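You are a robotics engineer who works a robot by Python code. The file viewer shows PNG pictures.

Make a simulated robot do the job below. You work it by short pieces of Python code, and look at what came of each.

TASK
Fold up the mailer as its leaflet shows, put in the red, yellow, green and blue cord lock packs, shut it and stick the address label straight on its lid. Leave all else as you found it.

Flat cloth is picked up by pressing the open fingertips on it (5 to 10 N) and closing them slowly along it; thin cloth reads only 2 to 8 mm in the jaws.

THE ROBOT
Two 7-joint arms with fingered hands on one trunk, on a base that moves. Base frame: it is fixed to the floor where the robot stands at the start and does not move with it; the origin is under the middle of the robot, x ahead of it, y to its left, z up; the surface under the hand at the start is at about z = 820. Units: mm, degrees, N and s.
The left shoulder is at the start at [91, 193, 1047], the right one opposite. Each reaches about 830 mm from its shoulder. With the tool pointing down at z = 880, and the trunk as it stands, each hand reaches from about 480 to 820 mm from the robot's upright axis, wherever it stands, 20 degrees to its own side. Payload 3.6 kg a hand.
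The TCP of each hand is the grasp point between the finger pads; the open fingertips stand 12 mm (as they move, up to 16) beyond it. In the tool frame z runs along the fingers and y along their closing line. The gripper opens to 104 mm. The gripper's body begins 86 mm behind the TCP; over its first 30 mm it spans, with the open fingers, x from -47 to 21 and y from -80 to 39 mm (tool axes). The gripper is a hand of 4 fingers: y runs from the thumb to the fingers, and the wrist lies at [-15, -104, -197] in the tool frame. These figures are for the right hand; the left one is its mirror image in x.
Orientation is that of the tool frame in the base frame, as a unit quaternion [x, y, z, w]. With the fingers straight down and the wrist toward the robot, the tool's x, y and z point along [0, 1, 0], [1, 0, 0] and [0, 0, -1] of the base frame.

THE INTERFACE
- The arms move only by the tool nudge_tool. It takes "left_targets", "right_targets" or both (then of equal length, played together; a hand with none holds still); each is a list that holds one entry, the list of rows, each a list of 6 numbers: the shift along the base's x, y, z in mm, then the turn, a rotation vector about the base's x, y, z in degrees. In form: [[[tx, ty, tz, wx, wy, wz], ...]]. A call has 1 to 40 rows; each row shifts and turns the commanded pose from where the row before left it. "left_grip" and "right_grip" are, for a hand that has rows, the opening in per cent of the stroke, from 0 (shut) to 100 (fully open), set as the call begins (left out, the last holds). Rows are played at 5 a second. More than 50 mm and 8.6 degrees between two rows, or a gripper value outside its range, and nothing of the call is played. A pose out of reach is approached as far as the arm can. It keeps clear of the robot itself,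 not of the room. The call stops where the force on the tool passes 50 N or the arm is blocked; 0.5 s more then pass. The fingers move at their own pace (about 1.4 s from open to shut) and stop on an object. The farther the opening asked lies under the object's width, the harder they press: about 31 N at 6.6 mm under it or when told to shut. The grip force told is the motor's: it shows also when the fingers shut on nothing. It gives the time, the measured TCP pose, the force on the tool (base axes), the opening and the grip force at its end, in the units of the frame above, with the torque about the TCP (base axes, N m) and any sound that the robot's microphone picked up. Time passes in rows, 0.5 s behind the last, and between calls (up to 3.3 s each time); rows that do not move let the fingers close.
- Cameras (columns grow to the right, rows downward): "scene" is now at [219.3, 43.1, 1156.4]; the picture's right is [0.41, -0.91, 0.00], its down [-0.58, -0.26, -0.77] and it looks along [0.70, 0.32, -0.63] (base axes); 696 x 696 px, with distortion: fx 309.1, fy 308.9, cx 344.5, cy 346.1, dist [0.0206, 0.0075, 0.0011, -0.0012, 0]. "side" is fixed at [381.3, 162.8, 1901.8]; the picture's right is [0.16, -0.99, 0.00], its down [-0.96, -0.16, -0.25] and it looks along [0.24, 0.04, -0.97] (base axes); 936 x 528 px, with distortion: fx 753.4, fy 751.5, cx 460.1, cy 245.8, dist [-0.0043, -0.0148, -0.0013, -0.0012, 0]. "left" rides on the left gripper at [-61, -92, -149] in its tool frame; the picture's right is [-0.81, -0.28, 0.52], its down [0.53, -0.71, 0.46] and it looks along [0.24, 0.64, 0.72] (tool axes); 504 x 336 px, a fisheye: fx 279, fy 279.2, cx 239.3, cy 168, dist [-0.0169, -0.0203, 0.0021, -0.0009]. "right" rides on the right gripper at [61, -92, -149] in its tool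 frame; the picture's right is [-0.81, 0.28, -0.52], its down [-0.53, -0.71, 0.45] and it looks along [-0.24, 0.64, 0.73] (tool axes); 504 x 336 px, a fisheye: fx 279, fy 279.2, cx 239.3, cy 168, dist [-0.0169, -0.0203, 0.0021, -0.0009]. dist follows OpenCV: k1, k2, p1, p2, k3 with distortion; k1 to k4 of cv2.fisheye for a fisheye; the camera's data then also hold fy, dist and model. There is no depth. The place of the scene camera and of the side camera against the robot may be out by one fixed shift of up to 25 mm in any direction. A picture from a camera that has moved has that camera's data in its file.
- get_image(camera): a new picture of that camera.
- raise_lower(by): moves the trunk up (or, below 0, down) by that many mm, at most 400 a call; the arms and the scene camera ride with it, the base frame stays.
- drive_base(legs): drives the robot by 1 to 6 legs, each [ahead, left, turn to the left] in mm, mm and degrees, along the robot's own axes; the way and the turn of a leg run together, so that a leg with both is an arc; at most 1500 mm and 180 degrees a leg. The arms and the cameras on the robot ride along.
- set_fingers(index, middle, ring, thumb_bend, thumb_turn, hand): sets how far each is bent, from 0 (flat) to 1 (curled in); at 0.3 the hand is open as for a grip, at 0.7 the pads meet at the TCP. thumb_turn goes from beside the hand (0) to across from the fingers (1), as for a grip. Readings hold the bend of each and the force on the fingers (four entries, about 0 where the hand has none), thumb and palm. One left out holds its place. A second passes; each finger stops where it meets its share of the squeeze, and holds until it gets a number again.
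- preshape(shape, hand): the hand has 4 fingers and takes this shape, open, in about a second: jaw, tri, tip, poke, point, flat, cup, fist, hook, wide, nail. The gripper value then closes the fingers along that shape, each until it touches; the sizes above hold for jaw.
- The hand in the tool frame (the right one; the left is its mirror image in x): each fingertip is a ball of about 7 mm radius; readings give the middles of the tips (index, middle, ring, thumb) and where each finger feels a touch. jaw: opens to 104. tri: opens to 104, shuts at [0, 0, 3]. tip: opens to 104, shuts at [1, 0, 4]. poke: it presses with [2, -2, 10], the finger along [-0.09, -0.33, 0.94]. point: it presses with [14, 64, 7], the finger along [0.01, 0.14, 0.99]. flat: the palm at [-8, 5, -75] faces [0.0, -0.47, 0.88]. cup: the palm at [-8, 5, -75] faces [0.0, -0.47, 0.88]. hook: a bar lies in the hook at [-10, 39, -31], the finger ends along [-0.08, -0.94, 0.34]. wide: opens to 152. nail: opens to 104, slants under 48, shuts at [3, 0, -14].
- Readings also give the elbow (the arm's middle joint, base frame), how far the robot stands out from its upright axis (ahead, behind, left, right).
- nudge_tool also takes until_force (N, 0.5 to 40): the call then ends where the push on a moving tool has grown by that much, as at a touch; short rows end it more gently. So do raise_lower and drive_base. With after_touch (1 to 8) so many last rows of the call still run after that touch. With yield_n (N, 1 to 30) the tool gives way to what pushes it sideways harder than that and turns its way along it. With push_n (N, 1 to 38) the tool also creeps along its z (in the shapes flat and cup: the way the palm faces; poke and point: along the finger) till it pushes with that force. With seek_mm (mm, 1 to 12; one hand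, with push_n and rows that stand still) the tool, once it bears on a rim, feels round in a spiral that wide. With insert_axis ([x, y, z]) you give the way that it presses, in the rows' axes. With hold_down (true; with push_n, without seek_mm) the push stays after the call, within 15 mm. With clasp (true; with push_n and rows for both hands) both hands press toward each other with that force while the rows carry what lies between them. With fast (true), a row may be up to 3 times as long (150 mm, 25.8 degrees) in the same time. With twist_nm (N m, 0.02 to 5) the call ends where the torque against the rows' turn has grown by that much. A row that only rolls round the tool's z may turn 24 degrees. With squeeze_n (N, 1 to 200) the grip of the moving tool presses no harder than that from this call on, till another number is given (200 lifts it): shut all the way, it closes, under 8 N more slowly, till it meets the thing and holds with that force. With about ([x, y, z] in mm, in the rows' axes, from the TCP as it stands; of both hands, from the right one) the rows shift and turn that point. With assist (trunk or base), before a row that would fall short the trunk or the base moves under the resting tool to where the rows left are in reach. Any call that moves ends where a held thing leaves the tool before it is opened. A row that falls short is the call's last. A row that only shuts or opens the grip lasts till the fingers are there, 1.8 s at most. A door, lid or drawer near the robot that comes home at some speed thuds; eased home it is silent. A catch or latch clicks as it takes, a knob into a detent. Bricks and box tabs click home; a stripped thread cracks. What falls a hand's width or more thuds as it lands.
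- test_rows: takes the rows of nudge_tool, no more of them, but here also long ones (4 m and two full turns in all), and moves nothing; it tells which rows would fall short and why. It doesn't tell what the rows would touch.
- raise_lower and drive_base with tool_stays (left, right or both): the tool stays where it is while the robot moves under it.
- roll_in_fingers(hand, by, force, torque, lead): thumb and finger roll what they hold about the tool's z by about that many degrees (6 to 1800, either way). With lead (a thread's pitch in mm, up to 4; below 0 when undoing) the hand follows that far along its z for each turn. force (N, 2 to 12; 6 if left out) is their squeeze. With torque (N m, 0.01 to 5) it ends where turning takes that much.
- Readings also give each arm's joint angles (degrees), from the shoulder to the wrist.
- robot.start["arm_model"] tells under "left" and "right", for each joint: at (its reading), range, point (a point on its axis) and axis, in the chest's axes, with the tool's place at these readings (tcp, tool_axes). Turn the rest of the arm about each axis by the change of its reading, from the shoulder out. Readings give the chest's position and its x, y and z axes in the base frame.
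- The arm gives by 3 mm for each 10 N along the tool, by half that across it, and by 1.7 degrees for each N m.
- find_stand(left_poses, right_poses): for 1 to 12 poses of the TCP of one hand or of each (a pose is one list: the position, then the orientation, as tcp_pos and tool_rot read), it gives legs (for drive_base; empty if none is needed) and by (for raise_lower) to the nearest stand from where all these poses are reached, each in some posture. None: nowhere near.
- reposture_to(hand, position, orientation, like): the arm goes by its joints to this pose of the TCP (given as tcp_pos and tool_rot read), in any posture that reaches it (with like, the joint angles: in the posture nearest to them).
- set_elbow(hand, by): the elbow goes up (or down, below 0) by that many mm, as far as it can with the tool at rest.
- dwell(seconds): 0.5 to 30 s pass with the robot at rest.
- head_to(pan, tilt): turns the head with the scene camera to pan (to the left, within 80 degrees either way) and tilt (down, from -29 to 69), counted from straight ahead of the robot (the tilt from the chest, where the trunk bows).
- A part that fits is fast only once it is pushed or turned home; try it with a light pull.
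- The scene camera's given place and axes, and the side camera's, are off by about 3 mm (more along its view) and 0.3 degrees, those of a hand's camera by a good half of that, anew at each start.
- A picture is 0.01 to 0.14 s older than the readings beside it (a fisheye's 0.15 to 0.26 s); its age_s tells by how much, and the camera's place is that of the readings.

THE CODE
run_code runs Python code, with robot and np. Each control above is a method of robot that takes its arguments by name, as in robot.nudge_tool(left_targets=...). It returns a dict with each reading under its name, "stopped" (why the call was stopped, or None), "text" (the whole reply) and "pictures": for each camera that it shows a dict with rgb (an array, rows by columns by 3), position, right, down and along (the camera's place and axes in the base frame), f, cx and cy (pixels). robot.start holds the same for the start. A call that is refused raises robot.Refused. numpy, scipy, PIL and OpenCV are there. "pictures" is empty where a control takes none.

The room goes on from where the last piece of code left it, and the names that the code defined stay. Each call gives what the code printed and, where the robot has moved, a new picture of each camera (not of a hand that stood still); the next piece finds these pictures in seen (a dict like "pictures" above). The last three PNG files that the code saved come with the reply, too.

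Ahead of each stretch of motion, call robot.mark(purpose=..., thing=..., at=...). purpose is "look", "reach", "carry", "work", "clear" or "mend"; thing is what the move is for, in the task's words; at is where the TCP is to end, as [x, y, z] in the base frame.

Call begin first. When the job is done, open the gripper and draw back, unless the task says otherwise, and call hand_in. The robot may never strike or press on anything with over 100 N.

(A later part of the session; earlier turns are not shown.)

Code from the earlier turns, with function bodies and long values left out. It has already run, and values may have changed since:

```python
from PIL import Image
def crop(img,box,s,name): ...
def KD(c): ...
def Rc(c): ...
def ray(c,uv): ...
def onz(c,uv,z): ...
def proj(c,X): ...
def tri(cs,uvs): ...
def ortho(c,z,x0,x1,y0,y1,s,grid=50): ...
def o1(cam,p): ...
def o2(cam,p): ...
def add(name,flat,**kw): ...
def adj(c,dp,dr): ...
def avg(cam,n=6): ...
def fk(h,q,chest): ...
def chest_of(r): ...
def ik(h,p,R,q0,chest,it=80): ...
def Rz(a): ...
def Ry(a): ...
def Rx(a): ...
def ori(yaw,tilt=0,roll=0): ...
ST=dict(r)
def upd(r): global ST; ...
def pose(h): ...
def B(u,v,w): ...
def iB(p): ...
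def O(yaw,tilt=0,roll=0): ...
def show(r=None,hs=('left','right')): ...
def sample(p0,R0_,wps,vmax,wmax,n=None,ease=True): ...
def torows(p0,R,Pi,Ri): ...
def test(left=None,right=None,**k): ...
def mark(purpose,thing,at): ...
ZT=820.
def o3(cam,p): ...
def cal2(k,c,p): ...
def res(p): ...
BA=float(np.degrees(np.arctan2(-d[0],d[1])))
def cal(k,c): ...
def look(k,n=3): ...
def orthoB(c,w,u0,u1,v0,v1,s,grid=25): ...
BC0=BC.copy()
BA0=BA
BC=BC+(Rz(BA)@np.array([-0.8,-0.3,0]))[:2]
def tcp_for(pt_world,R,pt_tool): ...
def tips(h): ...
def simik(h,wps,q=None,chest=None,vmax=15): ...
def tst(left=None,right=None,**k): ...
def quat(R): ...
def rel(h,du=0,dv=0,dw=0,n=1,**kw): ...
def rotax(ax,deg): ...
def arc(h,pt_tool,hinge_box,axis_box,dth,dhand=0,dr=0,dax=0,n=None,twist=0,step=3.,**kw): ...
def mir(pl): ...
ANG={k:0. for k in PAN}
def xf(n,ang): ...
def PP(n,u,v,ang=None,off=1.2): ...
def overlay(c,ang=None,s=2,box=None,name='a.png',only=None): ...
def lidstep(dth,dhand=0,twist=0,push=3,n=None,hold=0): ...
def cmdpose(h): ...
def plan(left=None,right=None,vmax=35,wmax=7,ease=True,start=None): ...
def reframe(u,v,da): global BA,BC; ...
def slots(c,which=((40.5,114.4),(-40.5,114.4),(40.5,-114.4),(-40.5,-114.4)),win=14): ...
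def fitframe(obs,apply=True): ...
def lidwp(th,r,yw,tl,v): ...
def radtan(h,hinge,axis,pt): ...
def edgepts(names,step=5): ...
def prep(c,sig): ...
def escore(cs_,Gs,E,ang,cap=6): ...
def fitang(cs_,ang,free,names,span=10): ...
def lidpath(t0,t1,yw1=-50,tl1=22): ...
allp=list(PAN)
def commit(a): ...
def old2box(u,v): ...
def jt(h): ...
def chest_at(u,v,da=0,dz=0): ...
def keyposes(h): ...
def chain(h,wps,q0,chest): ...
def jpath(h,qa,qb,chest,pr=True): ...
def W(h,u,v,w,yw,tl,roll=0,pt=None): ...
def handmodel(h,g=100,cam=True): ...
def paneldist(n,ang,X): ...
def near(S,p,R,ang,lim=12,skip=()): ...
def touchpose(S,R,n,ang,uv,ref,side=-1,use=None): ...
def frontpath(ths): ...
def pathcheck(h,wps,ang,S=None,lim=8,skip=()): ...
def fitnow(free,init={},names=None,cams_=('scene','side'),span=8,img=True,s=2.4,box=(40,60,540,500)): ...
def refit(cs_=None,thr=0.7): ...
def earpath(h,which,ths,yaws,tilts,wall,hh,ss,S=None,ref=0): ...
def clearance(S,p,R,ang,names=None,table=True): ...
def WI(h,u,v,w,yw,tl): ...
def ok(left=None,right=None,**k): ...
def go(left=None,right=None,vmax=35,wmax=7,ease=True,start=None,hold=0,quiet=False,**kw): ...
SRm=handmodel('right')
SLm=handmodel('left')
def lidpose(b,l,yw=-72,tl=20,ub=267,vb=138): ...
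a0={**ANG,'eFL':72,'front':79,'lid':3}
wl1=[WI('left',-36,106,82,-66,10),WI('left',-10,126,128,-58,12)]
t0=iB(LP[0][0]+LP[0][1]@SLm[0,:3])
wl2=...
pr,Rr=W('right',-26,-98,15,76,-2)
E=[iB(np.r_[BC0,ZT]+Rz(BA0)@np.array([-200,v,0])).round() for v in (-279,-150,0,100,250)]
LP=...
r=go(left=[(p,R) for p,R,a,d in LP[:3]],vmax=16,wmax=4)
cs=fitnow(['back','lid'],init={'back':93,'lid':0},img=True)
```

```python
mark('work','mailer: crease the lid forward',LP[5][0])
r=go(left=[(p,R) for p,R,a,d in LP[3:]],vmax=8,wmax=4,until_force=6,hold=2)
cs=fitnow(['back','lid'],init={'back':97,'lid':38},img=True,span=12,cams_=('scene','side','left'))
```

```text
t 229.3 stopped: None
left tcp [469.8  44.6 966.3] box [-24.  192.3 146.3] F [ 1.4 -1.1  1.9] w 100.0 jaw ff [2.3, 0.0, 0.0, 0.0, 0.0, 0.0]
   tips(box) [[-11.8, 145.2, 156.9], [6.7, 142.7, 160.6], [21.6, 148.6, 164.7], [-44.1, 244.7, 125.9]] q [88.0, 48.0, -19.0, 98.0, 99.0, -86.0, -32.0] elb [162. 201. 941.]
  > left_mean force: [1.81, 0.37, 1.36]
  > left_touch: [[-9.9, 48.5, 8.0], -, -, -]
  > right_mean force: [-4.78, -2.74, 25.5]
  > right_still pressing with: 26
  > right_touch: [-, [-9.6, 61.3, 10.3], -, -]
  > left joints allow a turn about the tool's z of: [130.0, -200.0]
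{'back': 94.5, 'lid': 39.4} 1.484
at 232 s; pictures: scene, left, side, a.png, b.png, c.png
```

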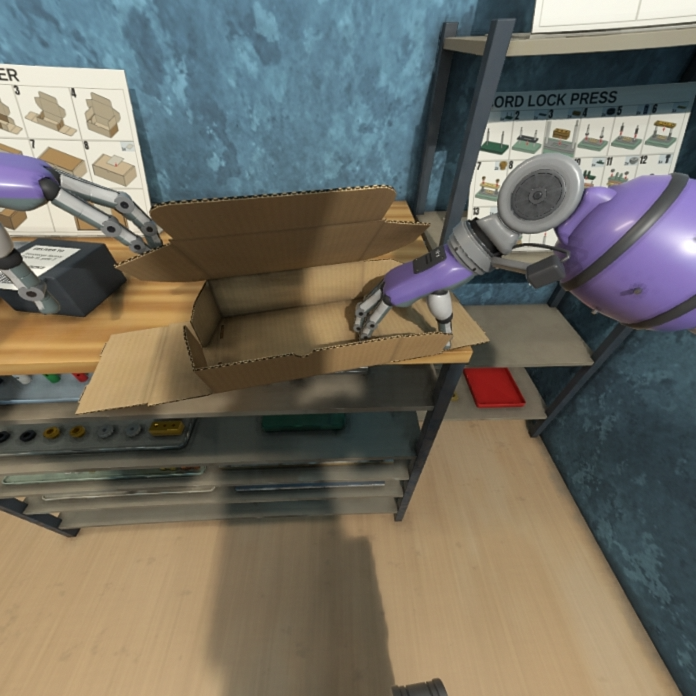

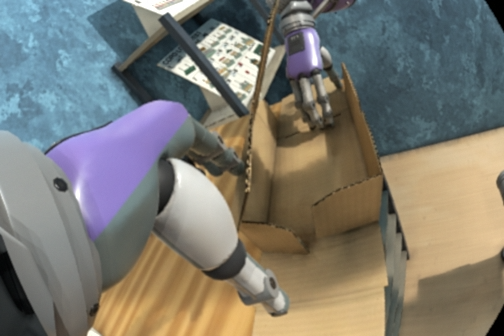

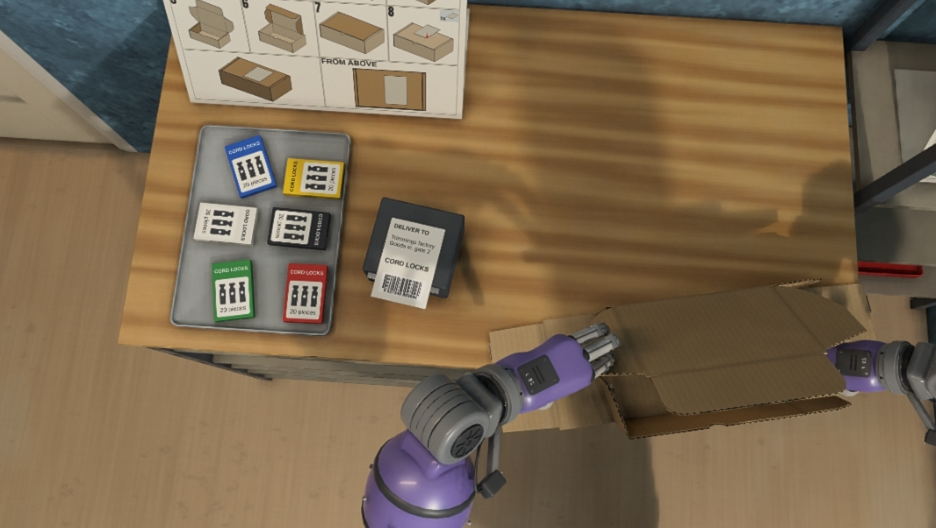

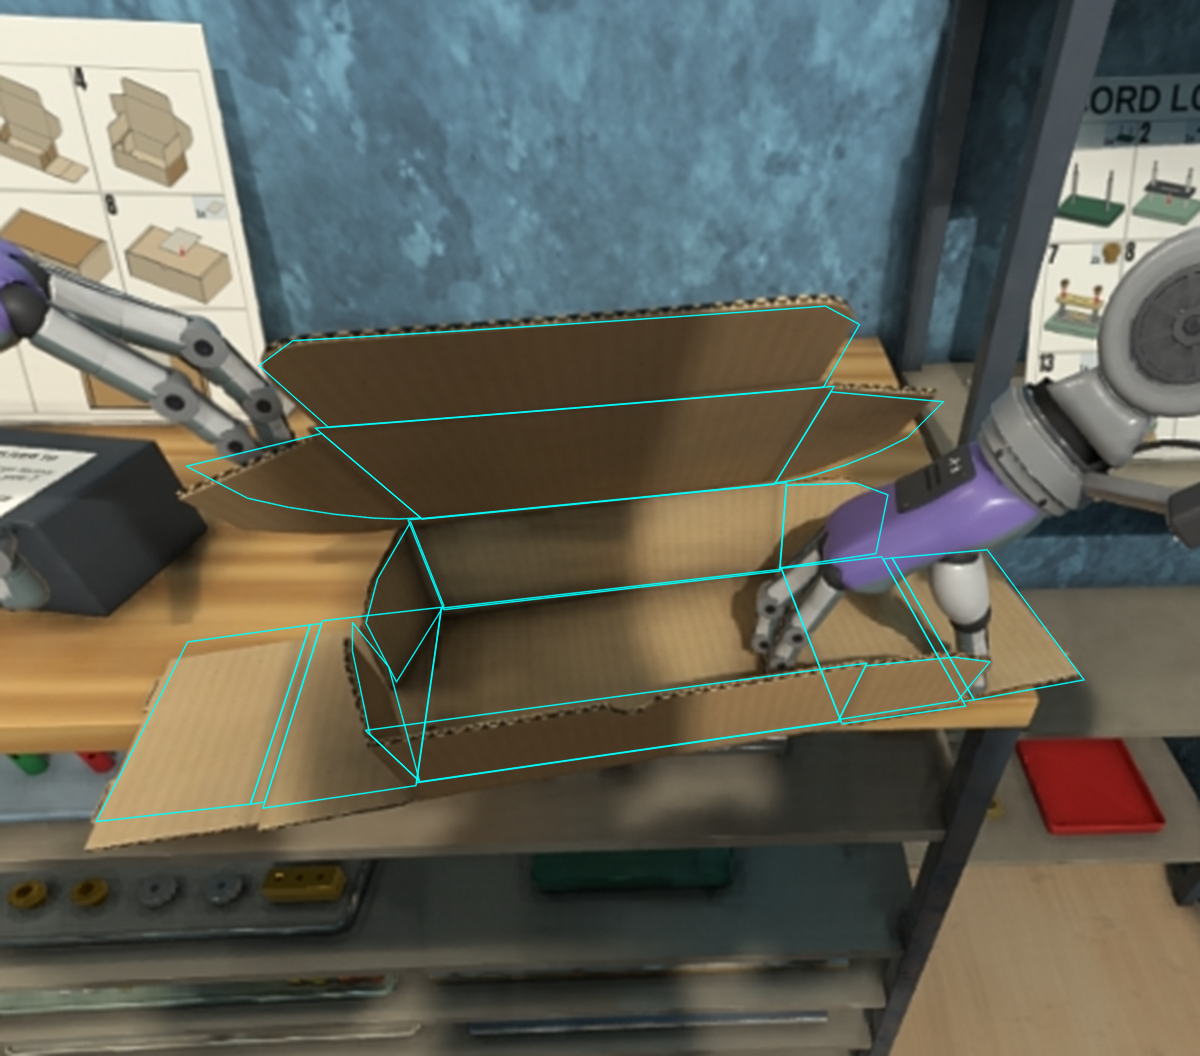

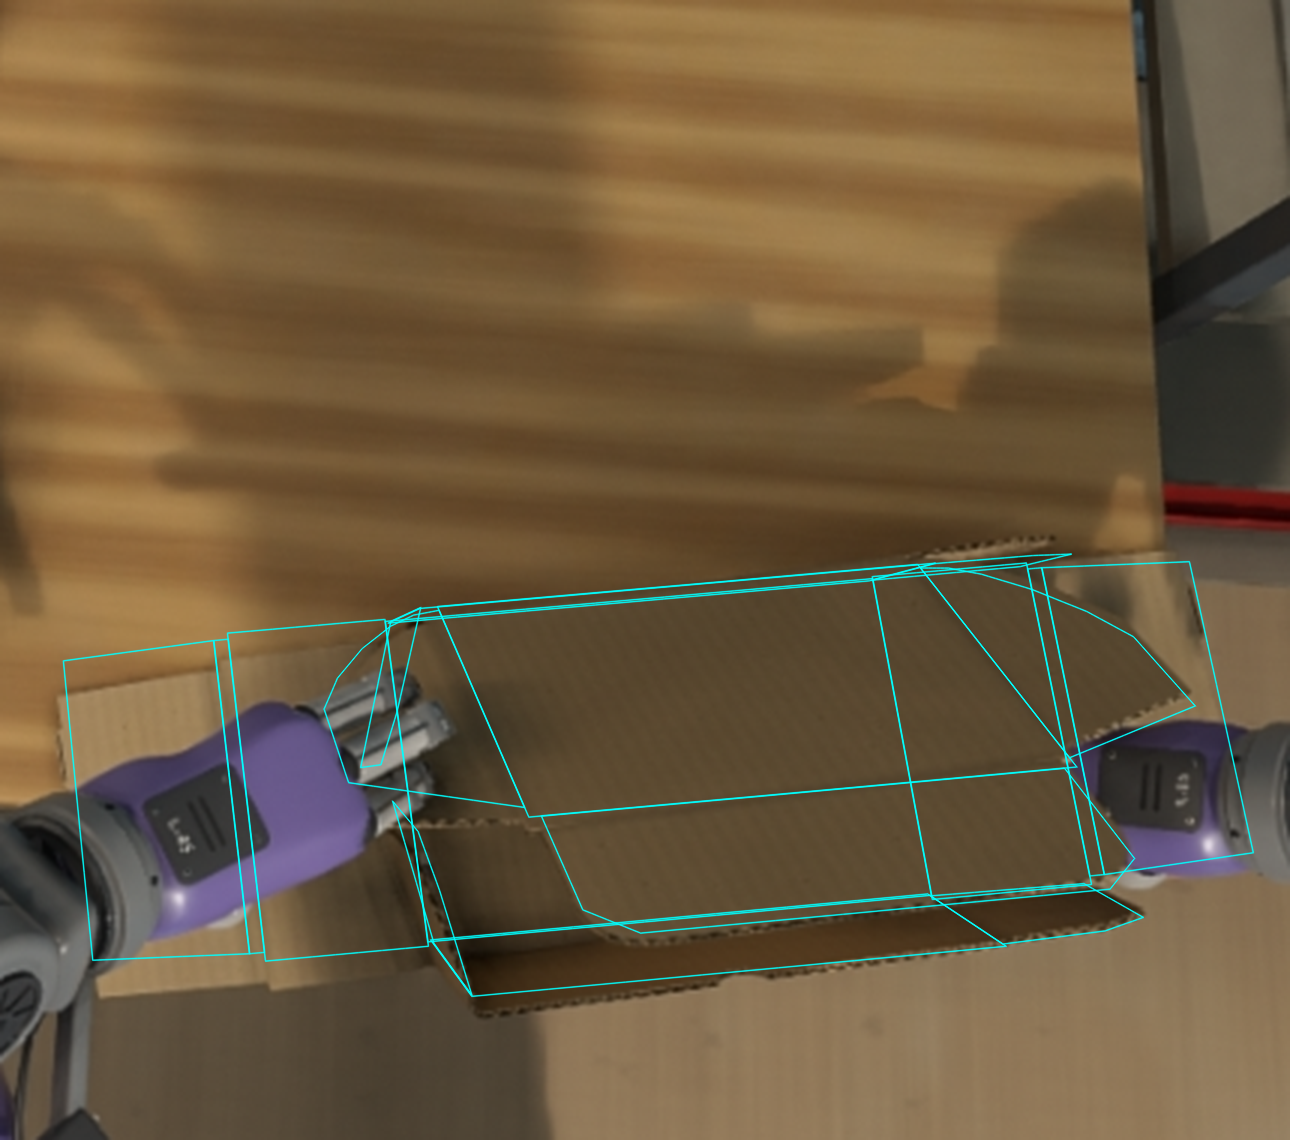

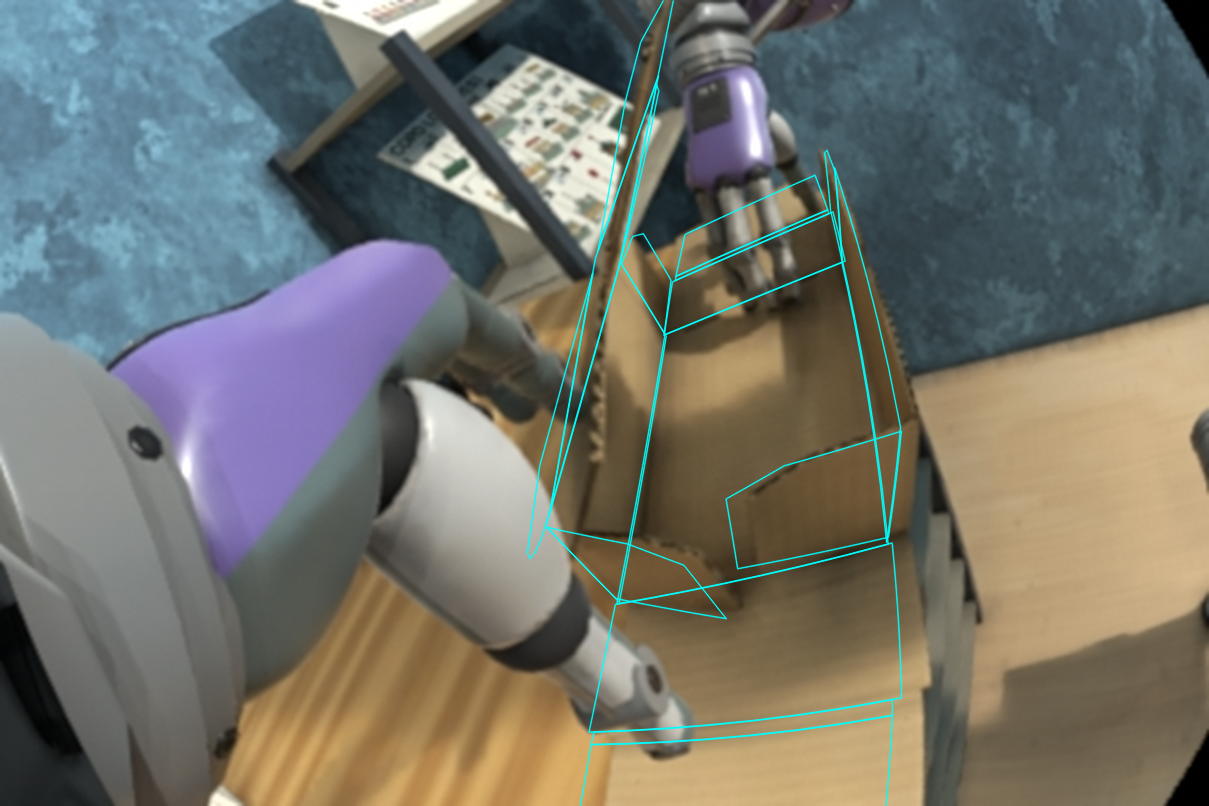

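```python
cs=fitnow(['du','dv','yaw','back','lid','front','eFL','eBL','dL'],init={'du':-4,'dv':0,'yaw':2.5},img=True,span=6,cams_=('scene','side','left'))
print(BC,BA)
for l in (40,45,50,55): print(l,near(SRm,*pose('right'),{**ANG,'lid':l},25,('base','oR','sR','iR','table')))
show()
print([iB(np.r_[BC0,ZT]+Rz(BA0)@np.array([-200,v,0])).round()[:2].tolist() for v in (-279,-150,0,100,250,400,550)])
print(iB(np.array(ST['chest position'])) if 'chest position' in ST else [k for k in ST])
```

```text
{'du': -7.9, 'dv': 3.7, 'yaw': 2.1, 'back': 89.1, 'lid': 45.0, 'front': 73.2, 'eFL': 78.9, 'eBL': 73.9, 'dL': 9.9} 1.786
[ 531.76 -134.31] 16.295647513042358
40 {'eFR': (11, 3)}
45 {'eFR': (11, 3), 'dR': (22, 32)}
50 {'eFR': (11, 3), 'dR': (13, 32)}
55 {'eFR': (11, 3), 'dR': (3, 32)}
t 229.3 stopped: None
left tcp [469.8  44.6 966.3] box [ -9.3 189.1 146.3] F [ 1.3 -1.1  1.9] w 100.0 jaw ff [2.3, 0.0, 0.0, 0.0, 0.0, 0.0]
   tips(box) [[1.3, 141.5, 156.9], [19.6, 138.4, 160.6], [34.7, 143.7, 164.7], [-27.5, 242.2, 125.9]] q [88.0, 48.0, -19.0, 98.0, 99.0, -86.0, -32.0] elb [162. 201. 941.]
right tcp [ 527.2 -289.8  833.2] box [ -48.  -148.    13.2] F [-4.3 -0.8 25.2] w 94.4 jaw ff [0.0, 25.5, 0.0, 0.1, 0.0, 0.0]
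   tips(box) [[-35.8, -90.5, 11.4], [-18.5, -94.5, 10.2], [-2.4, -99.9, 14.2], [-66.2, -205.2, 11.0]] q [92.0, 52.0, -50.0, 104.0, 93.0, -74.0, -31.0] elb [ 364. -613.  955.]
  > left_mean force: [1.81, 0.37, 1.36]
  > left_touch: [[-9.9, 48.5, 8.0], -, -, -]
  > right_mean force: [-4.78, -2.74, 25.5]
  > right_still pressing with: 26
  > right_touch: [-, [-9.6, 61.3, 10.3], -, -]
  > left joints allow a turn about the tool's z of: [130.0, -200.0]
[[-80.0, -243.0], [-56.0, -117.0], [-28.0, 31.0], [-9.0, 129.0], [19.0, 276.0], [47.0, 424.0], [75.0, 571.0]]
[-482.42   18.62  243.3 ]
at 235 s; pictures: a.png, b.png, c.png
```

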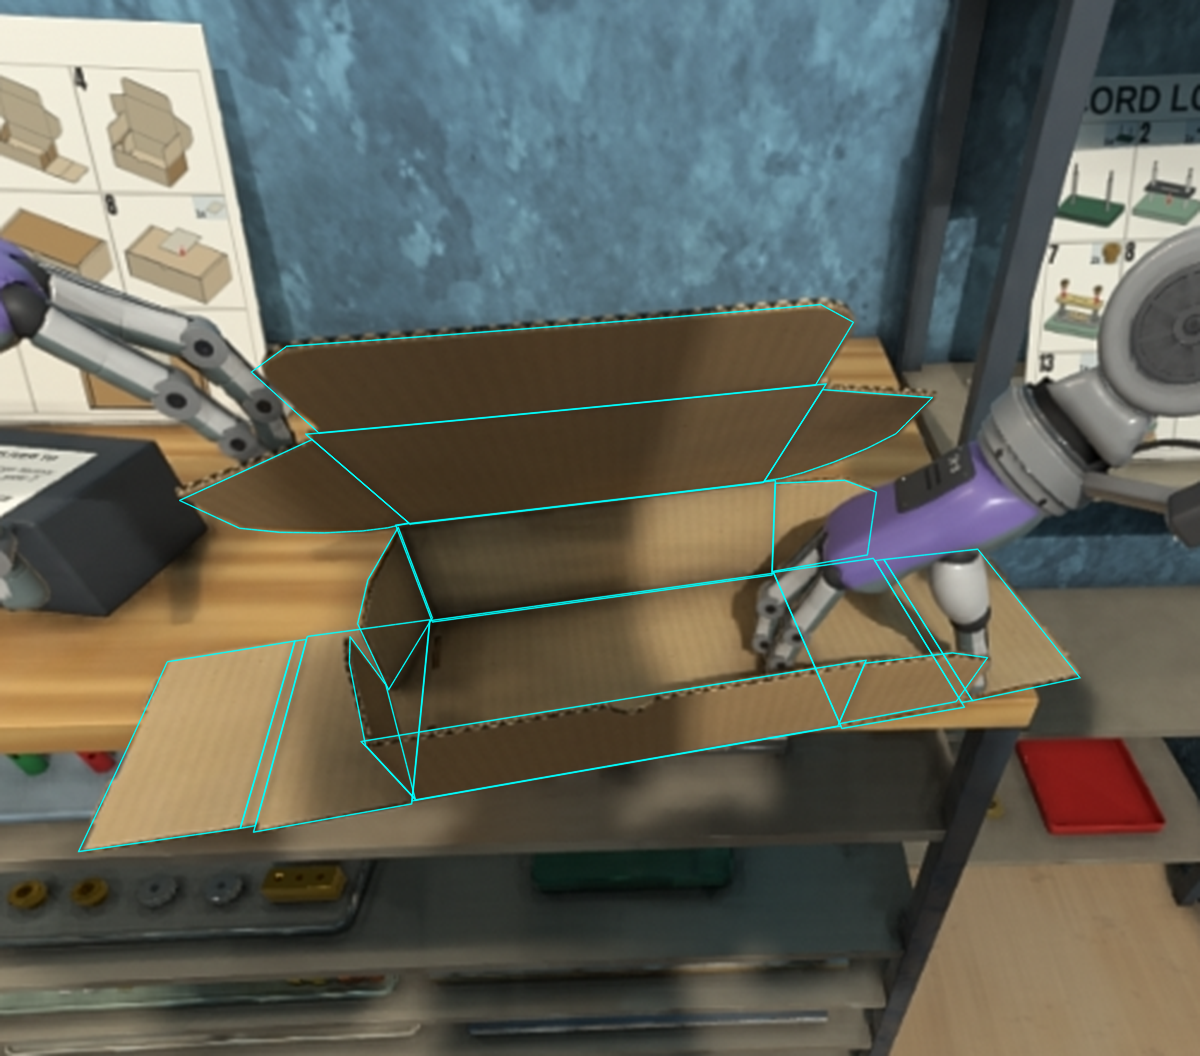

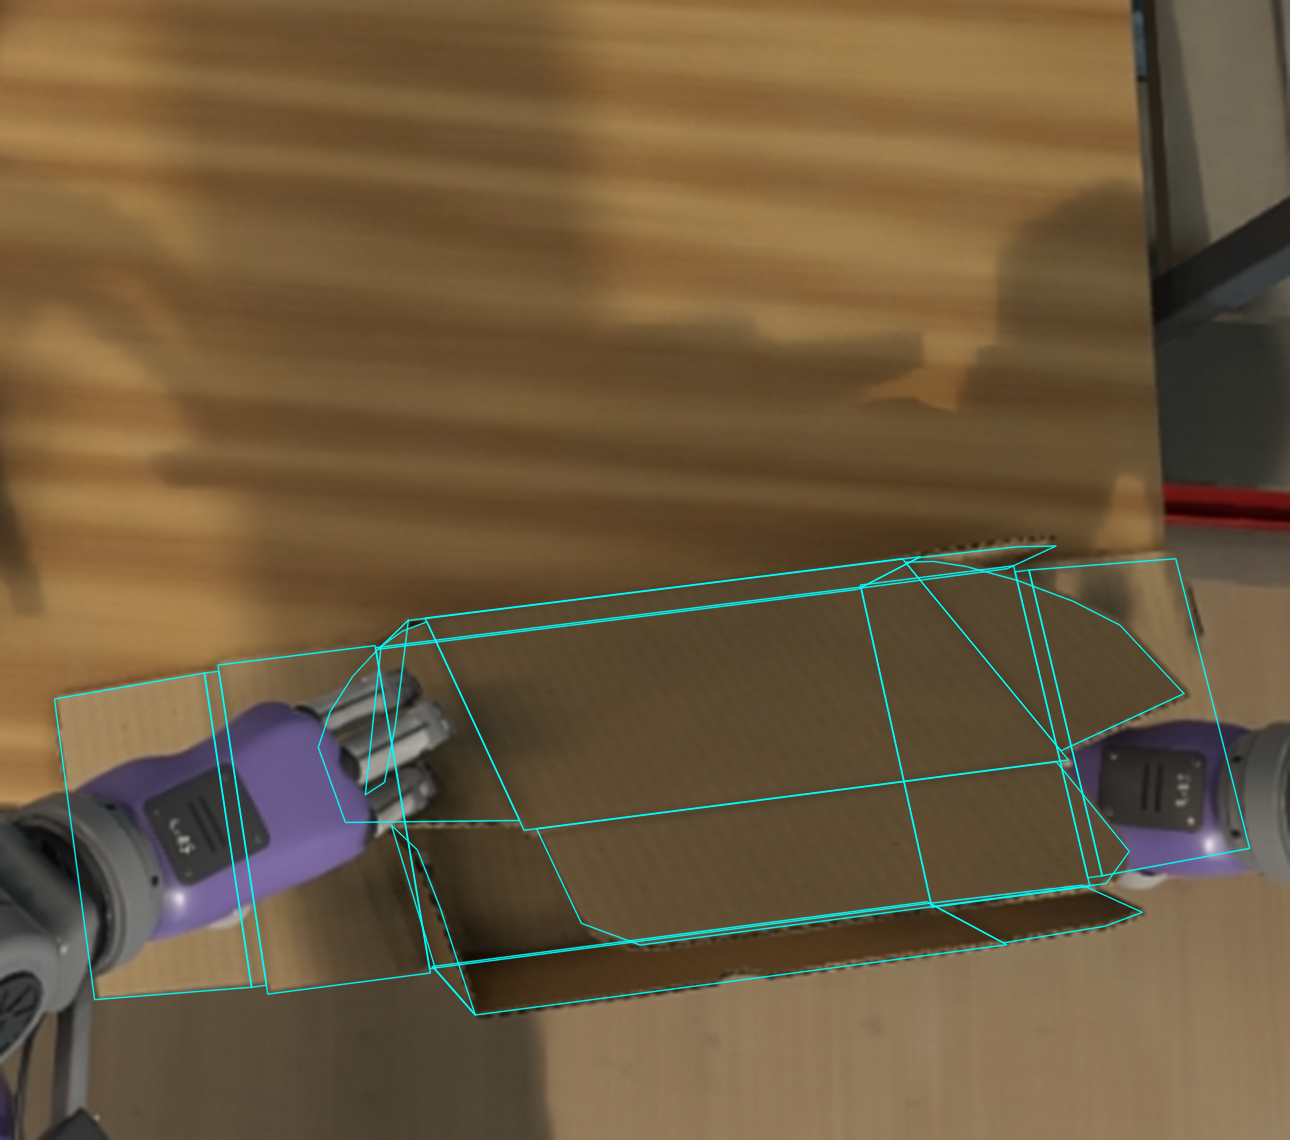

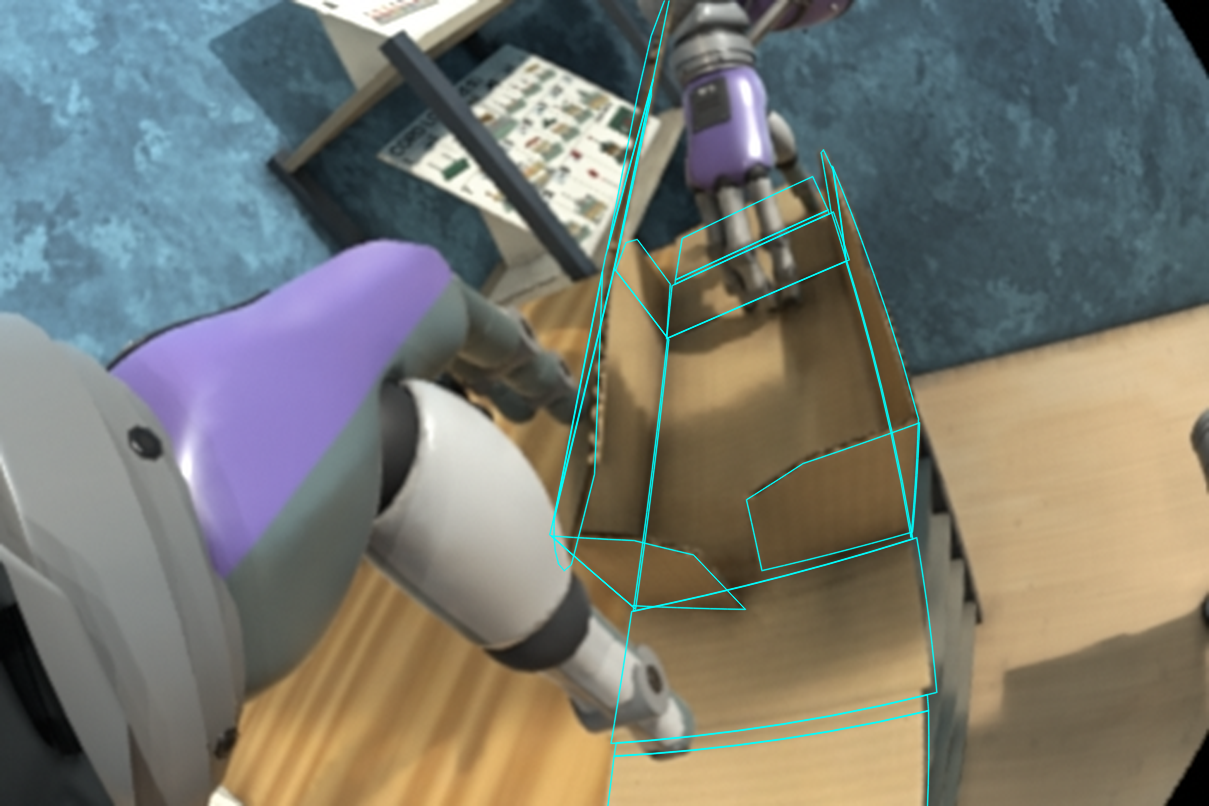

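```python
reframe(0,-2.5,0)
p,R=pose('left'); tip=p+R@jt('left')[0]; Hl=B(75,0,76); ax=Rz(BA)@np.array([0,-1,0.])
def lidarc(dth,dv=0): return (p+ (Hl+rotax(ax,dth)@(tip-Hl)-tip)+Rz(BA)@np.array([0,dv,0]),R)
mark('work','mailer: crease the lid forward',lidarc(8)[0])
r=go(left=[lidarc(4),lidarc(8)],vmax=6,hold=1)
mark('clear','mailer: lid',lidarc(-30)[0])
r=go(left=[lidarc(-2),lidarc(-12),lidarc(-22),lidarc(-31)],vmax=10)
cs=fitnow(['back','lid','dL'],init={'back':87,'lid':22,'dL':0},img=True,span=10,cams_=('scene','side','left'))
```

```text
t 237.1 stopped: None
left tcp [459.8  41.9 956.1] box [-19.6 191.8 136.1] F [0.2 1.1 1.2] w 100.5 jaw ff [1.8, 0.0, 0.0, 0.0, 0.0, 0.0]
   tips(box) [[-8.7, 145.5, 146.8], [9.3, 141.2, 150.4], [24.4, 146.4, 154.5], [-37.8, 244.9, 115.7]] q [84.0, 49.0, -18.0, 101.0, 100.0, -84.0, -31.0] elb [150. 202. 935.]
  > left_touch: [[-9.0, 47.0, 9.4], -, -, -]
  > right_still pressing with: 26
  > right_touch: [-, [-8.9, 61.3, 11.1], -, -]
  > left joints allow a turn about the tool's z of: [140.0, -220.0]
t 239.6 stopped: None
left tcp [520.6  59.9 992.8] box [ 43.8 192.  172.8] F [-0.3  1.1 -0.5] w 101.6 jaw ff [0.1, 0.0, 0.0, 0.0, 0.0, 0.0]
   tips(box) [[55.5, 137.3, 188.4], [72.6, 141.3, 186.9], [87.8, 146.5, 191.0], [25.6, 245.2, 152.5]] q [100.0, 40.0, -24.0, 81.0, 96.0, -90.0, -37.0] elb [213. 183. 969.]
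  > right_still pressing with: 26
  > right_touch: [-, [-8.8, 61.9, 11.7], -, -]
  > left joints allow a turn about the tool's z of: [60.0, -220.0]
{'back': 79.3, 'lid': 19.5, 'dL': 10.8} 1.639
at 242 s; pictures: scene, left, side, a.png, b.png, c.png
```

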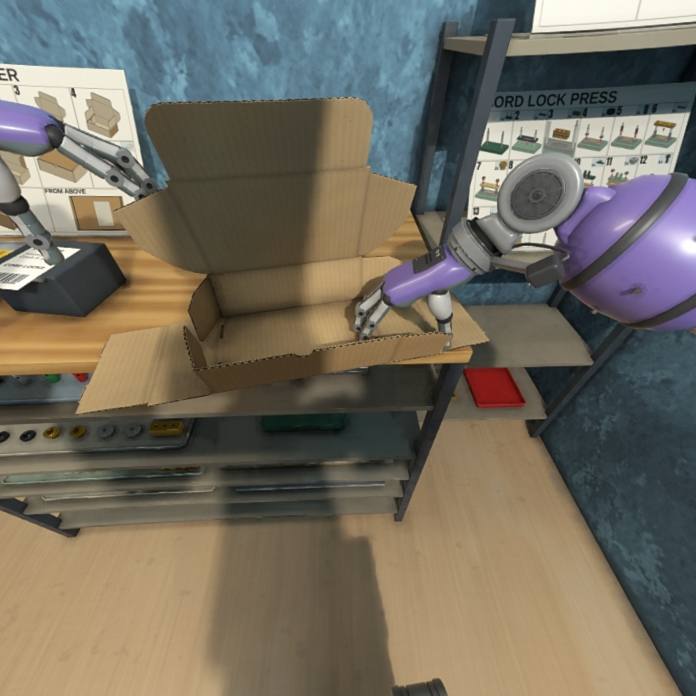

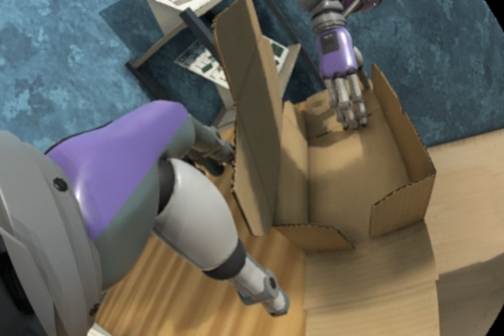

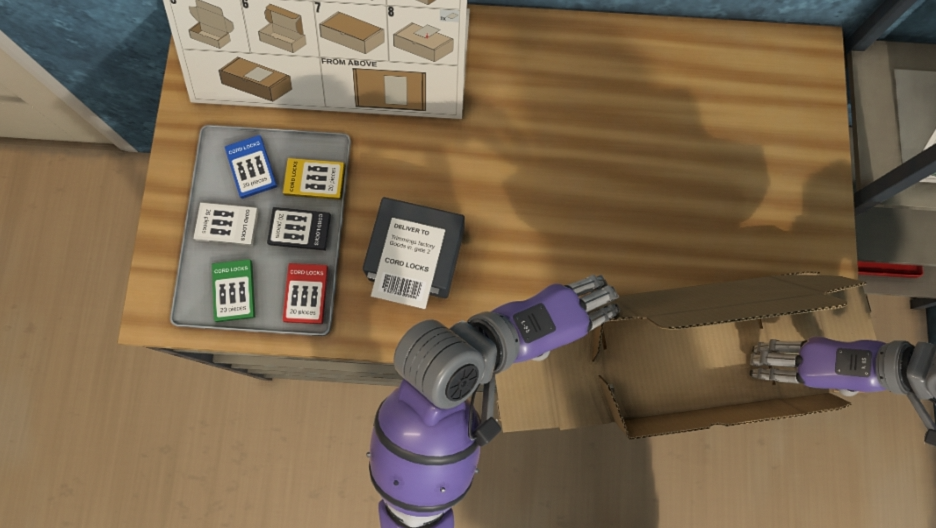

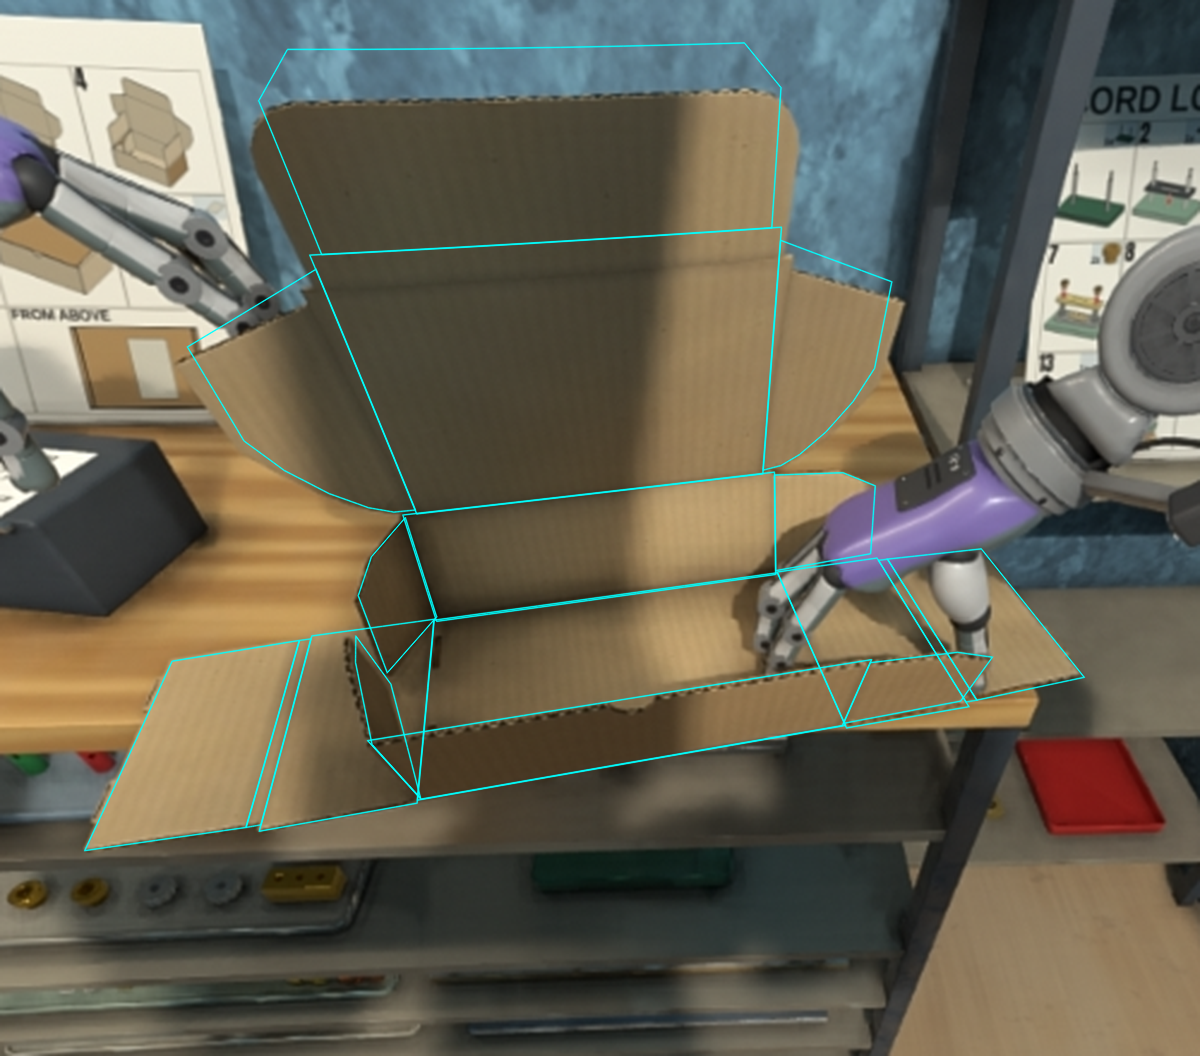

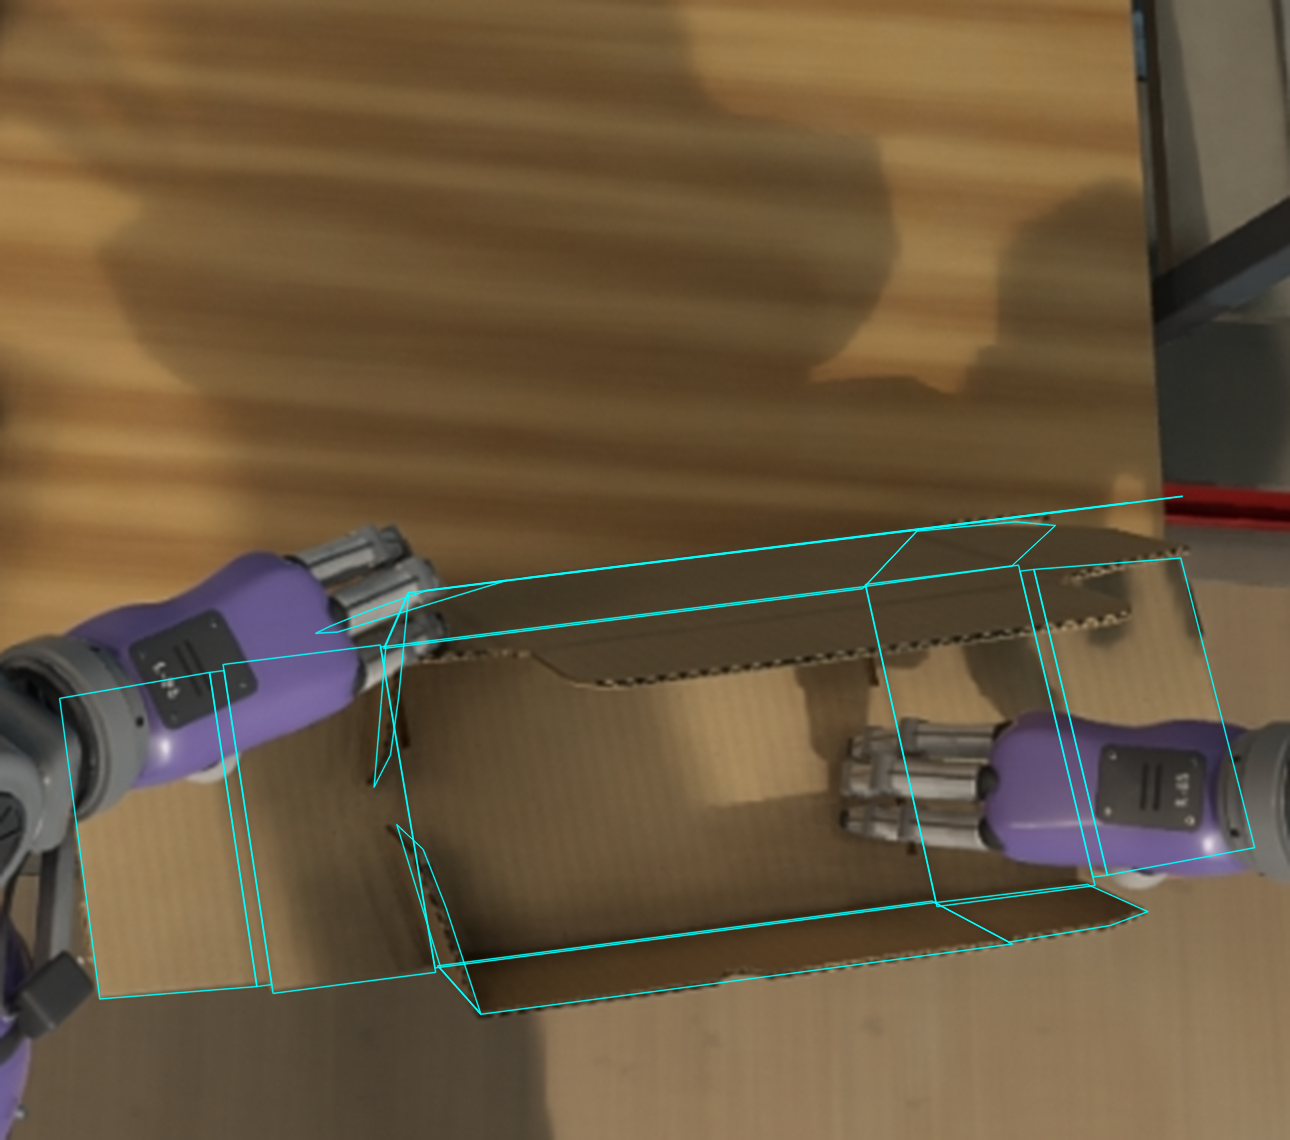

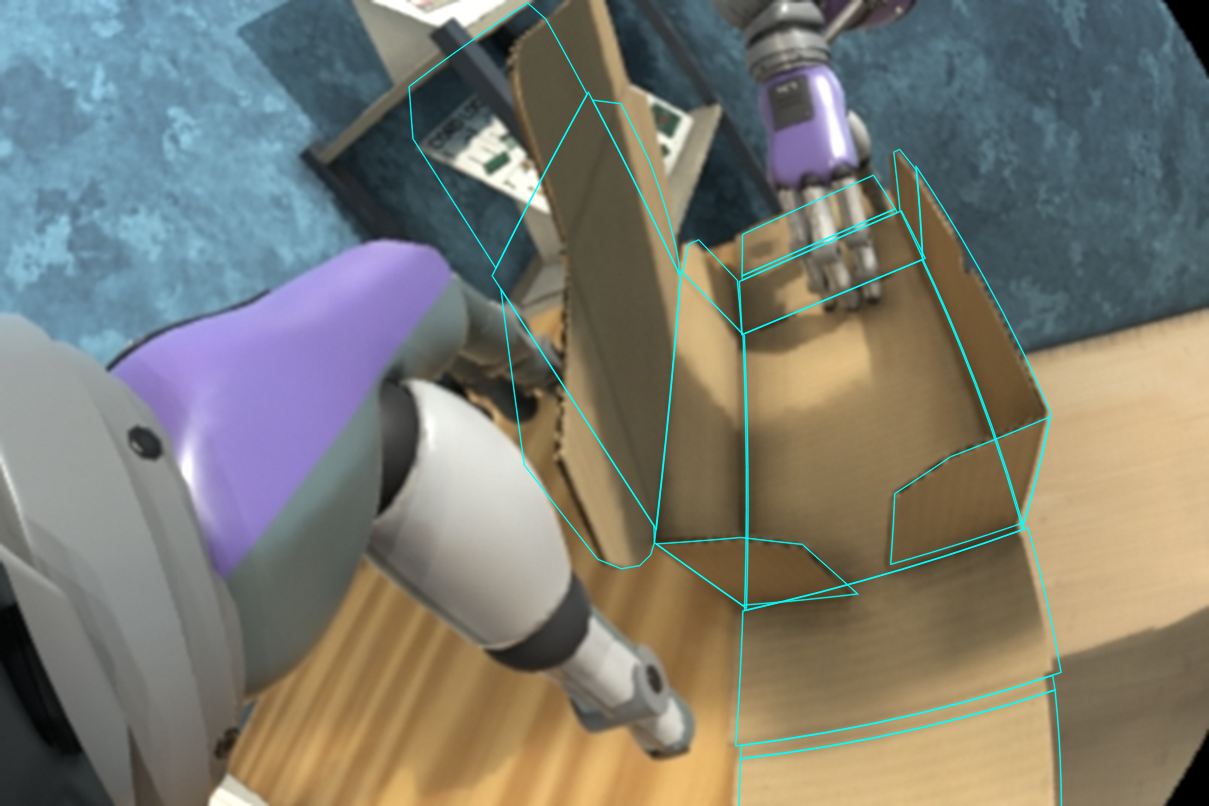

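```python
cs=[look('scene'),look('side'),look('left')]
refit(cs[:2]); print(BC,BA)
a=fitang(cs,{**ANG,'back':80,'lid':31,'dL':3},['back','lid','dL','front','eFL','eBL'],allp,4); commit(a)
overlay(cs[0],ANG,2.4,(40,60,540,500),'a.png'); overlay(cs[2],ANG,2.4,None,'b.png')
c=cs[2]; Image.fromarray(c['rgb']).crop((250,150,470,336)).resize((1100,930),Image.LANCZOS).save('c.png')
```

```text
too few slots [[ 40.5  114.4   43.12 116.03   0.84]
 [ 40.5  114.4   41.62 115.28   0.75]]
[ 532.46 -136.71] 16.295647513042358
{'back': 79.3, 'lid': 30.8, 'dL': 1.4, 'front': 73.0, 'eFL': 77.6, 'eBL': 71.1} 1.672
at 245 s; pictures: a.png, b.png, c.png
```

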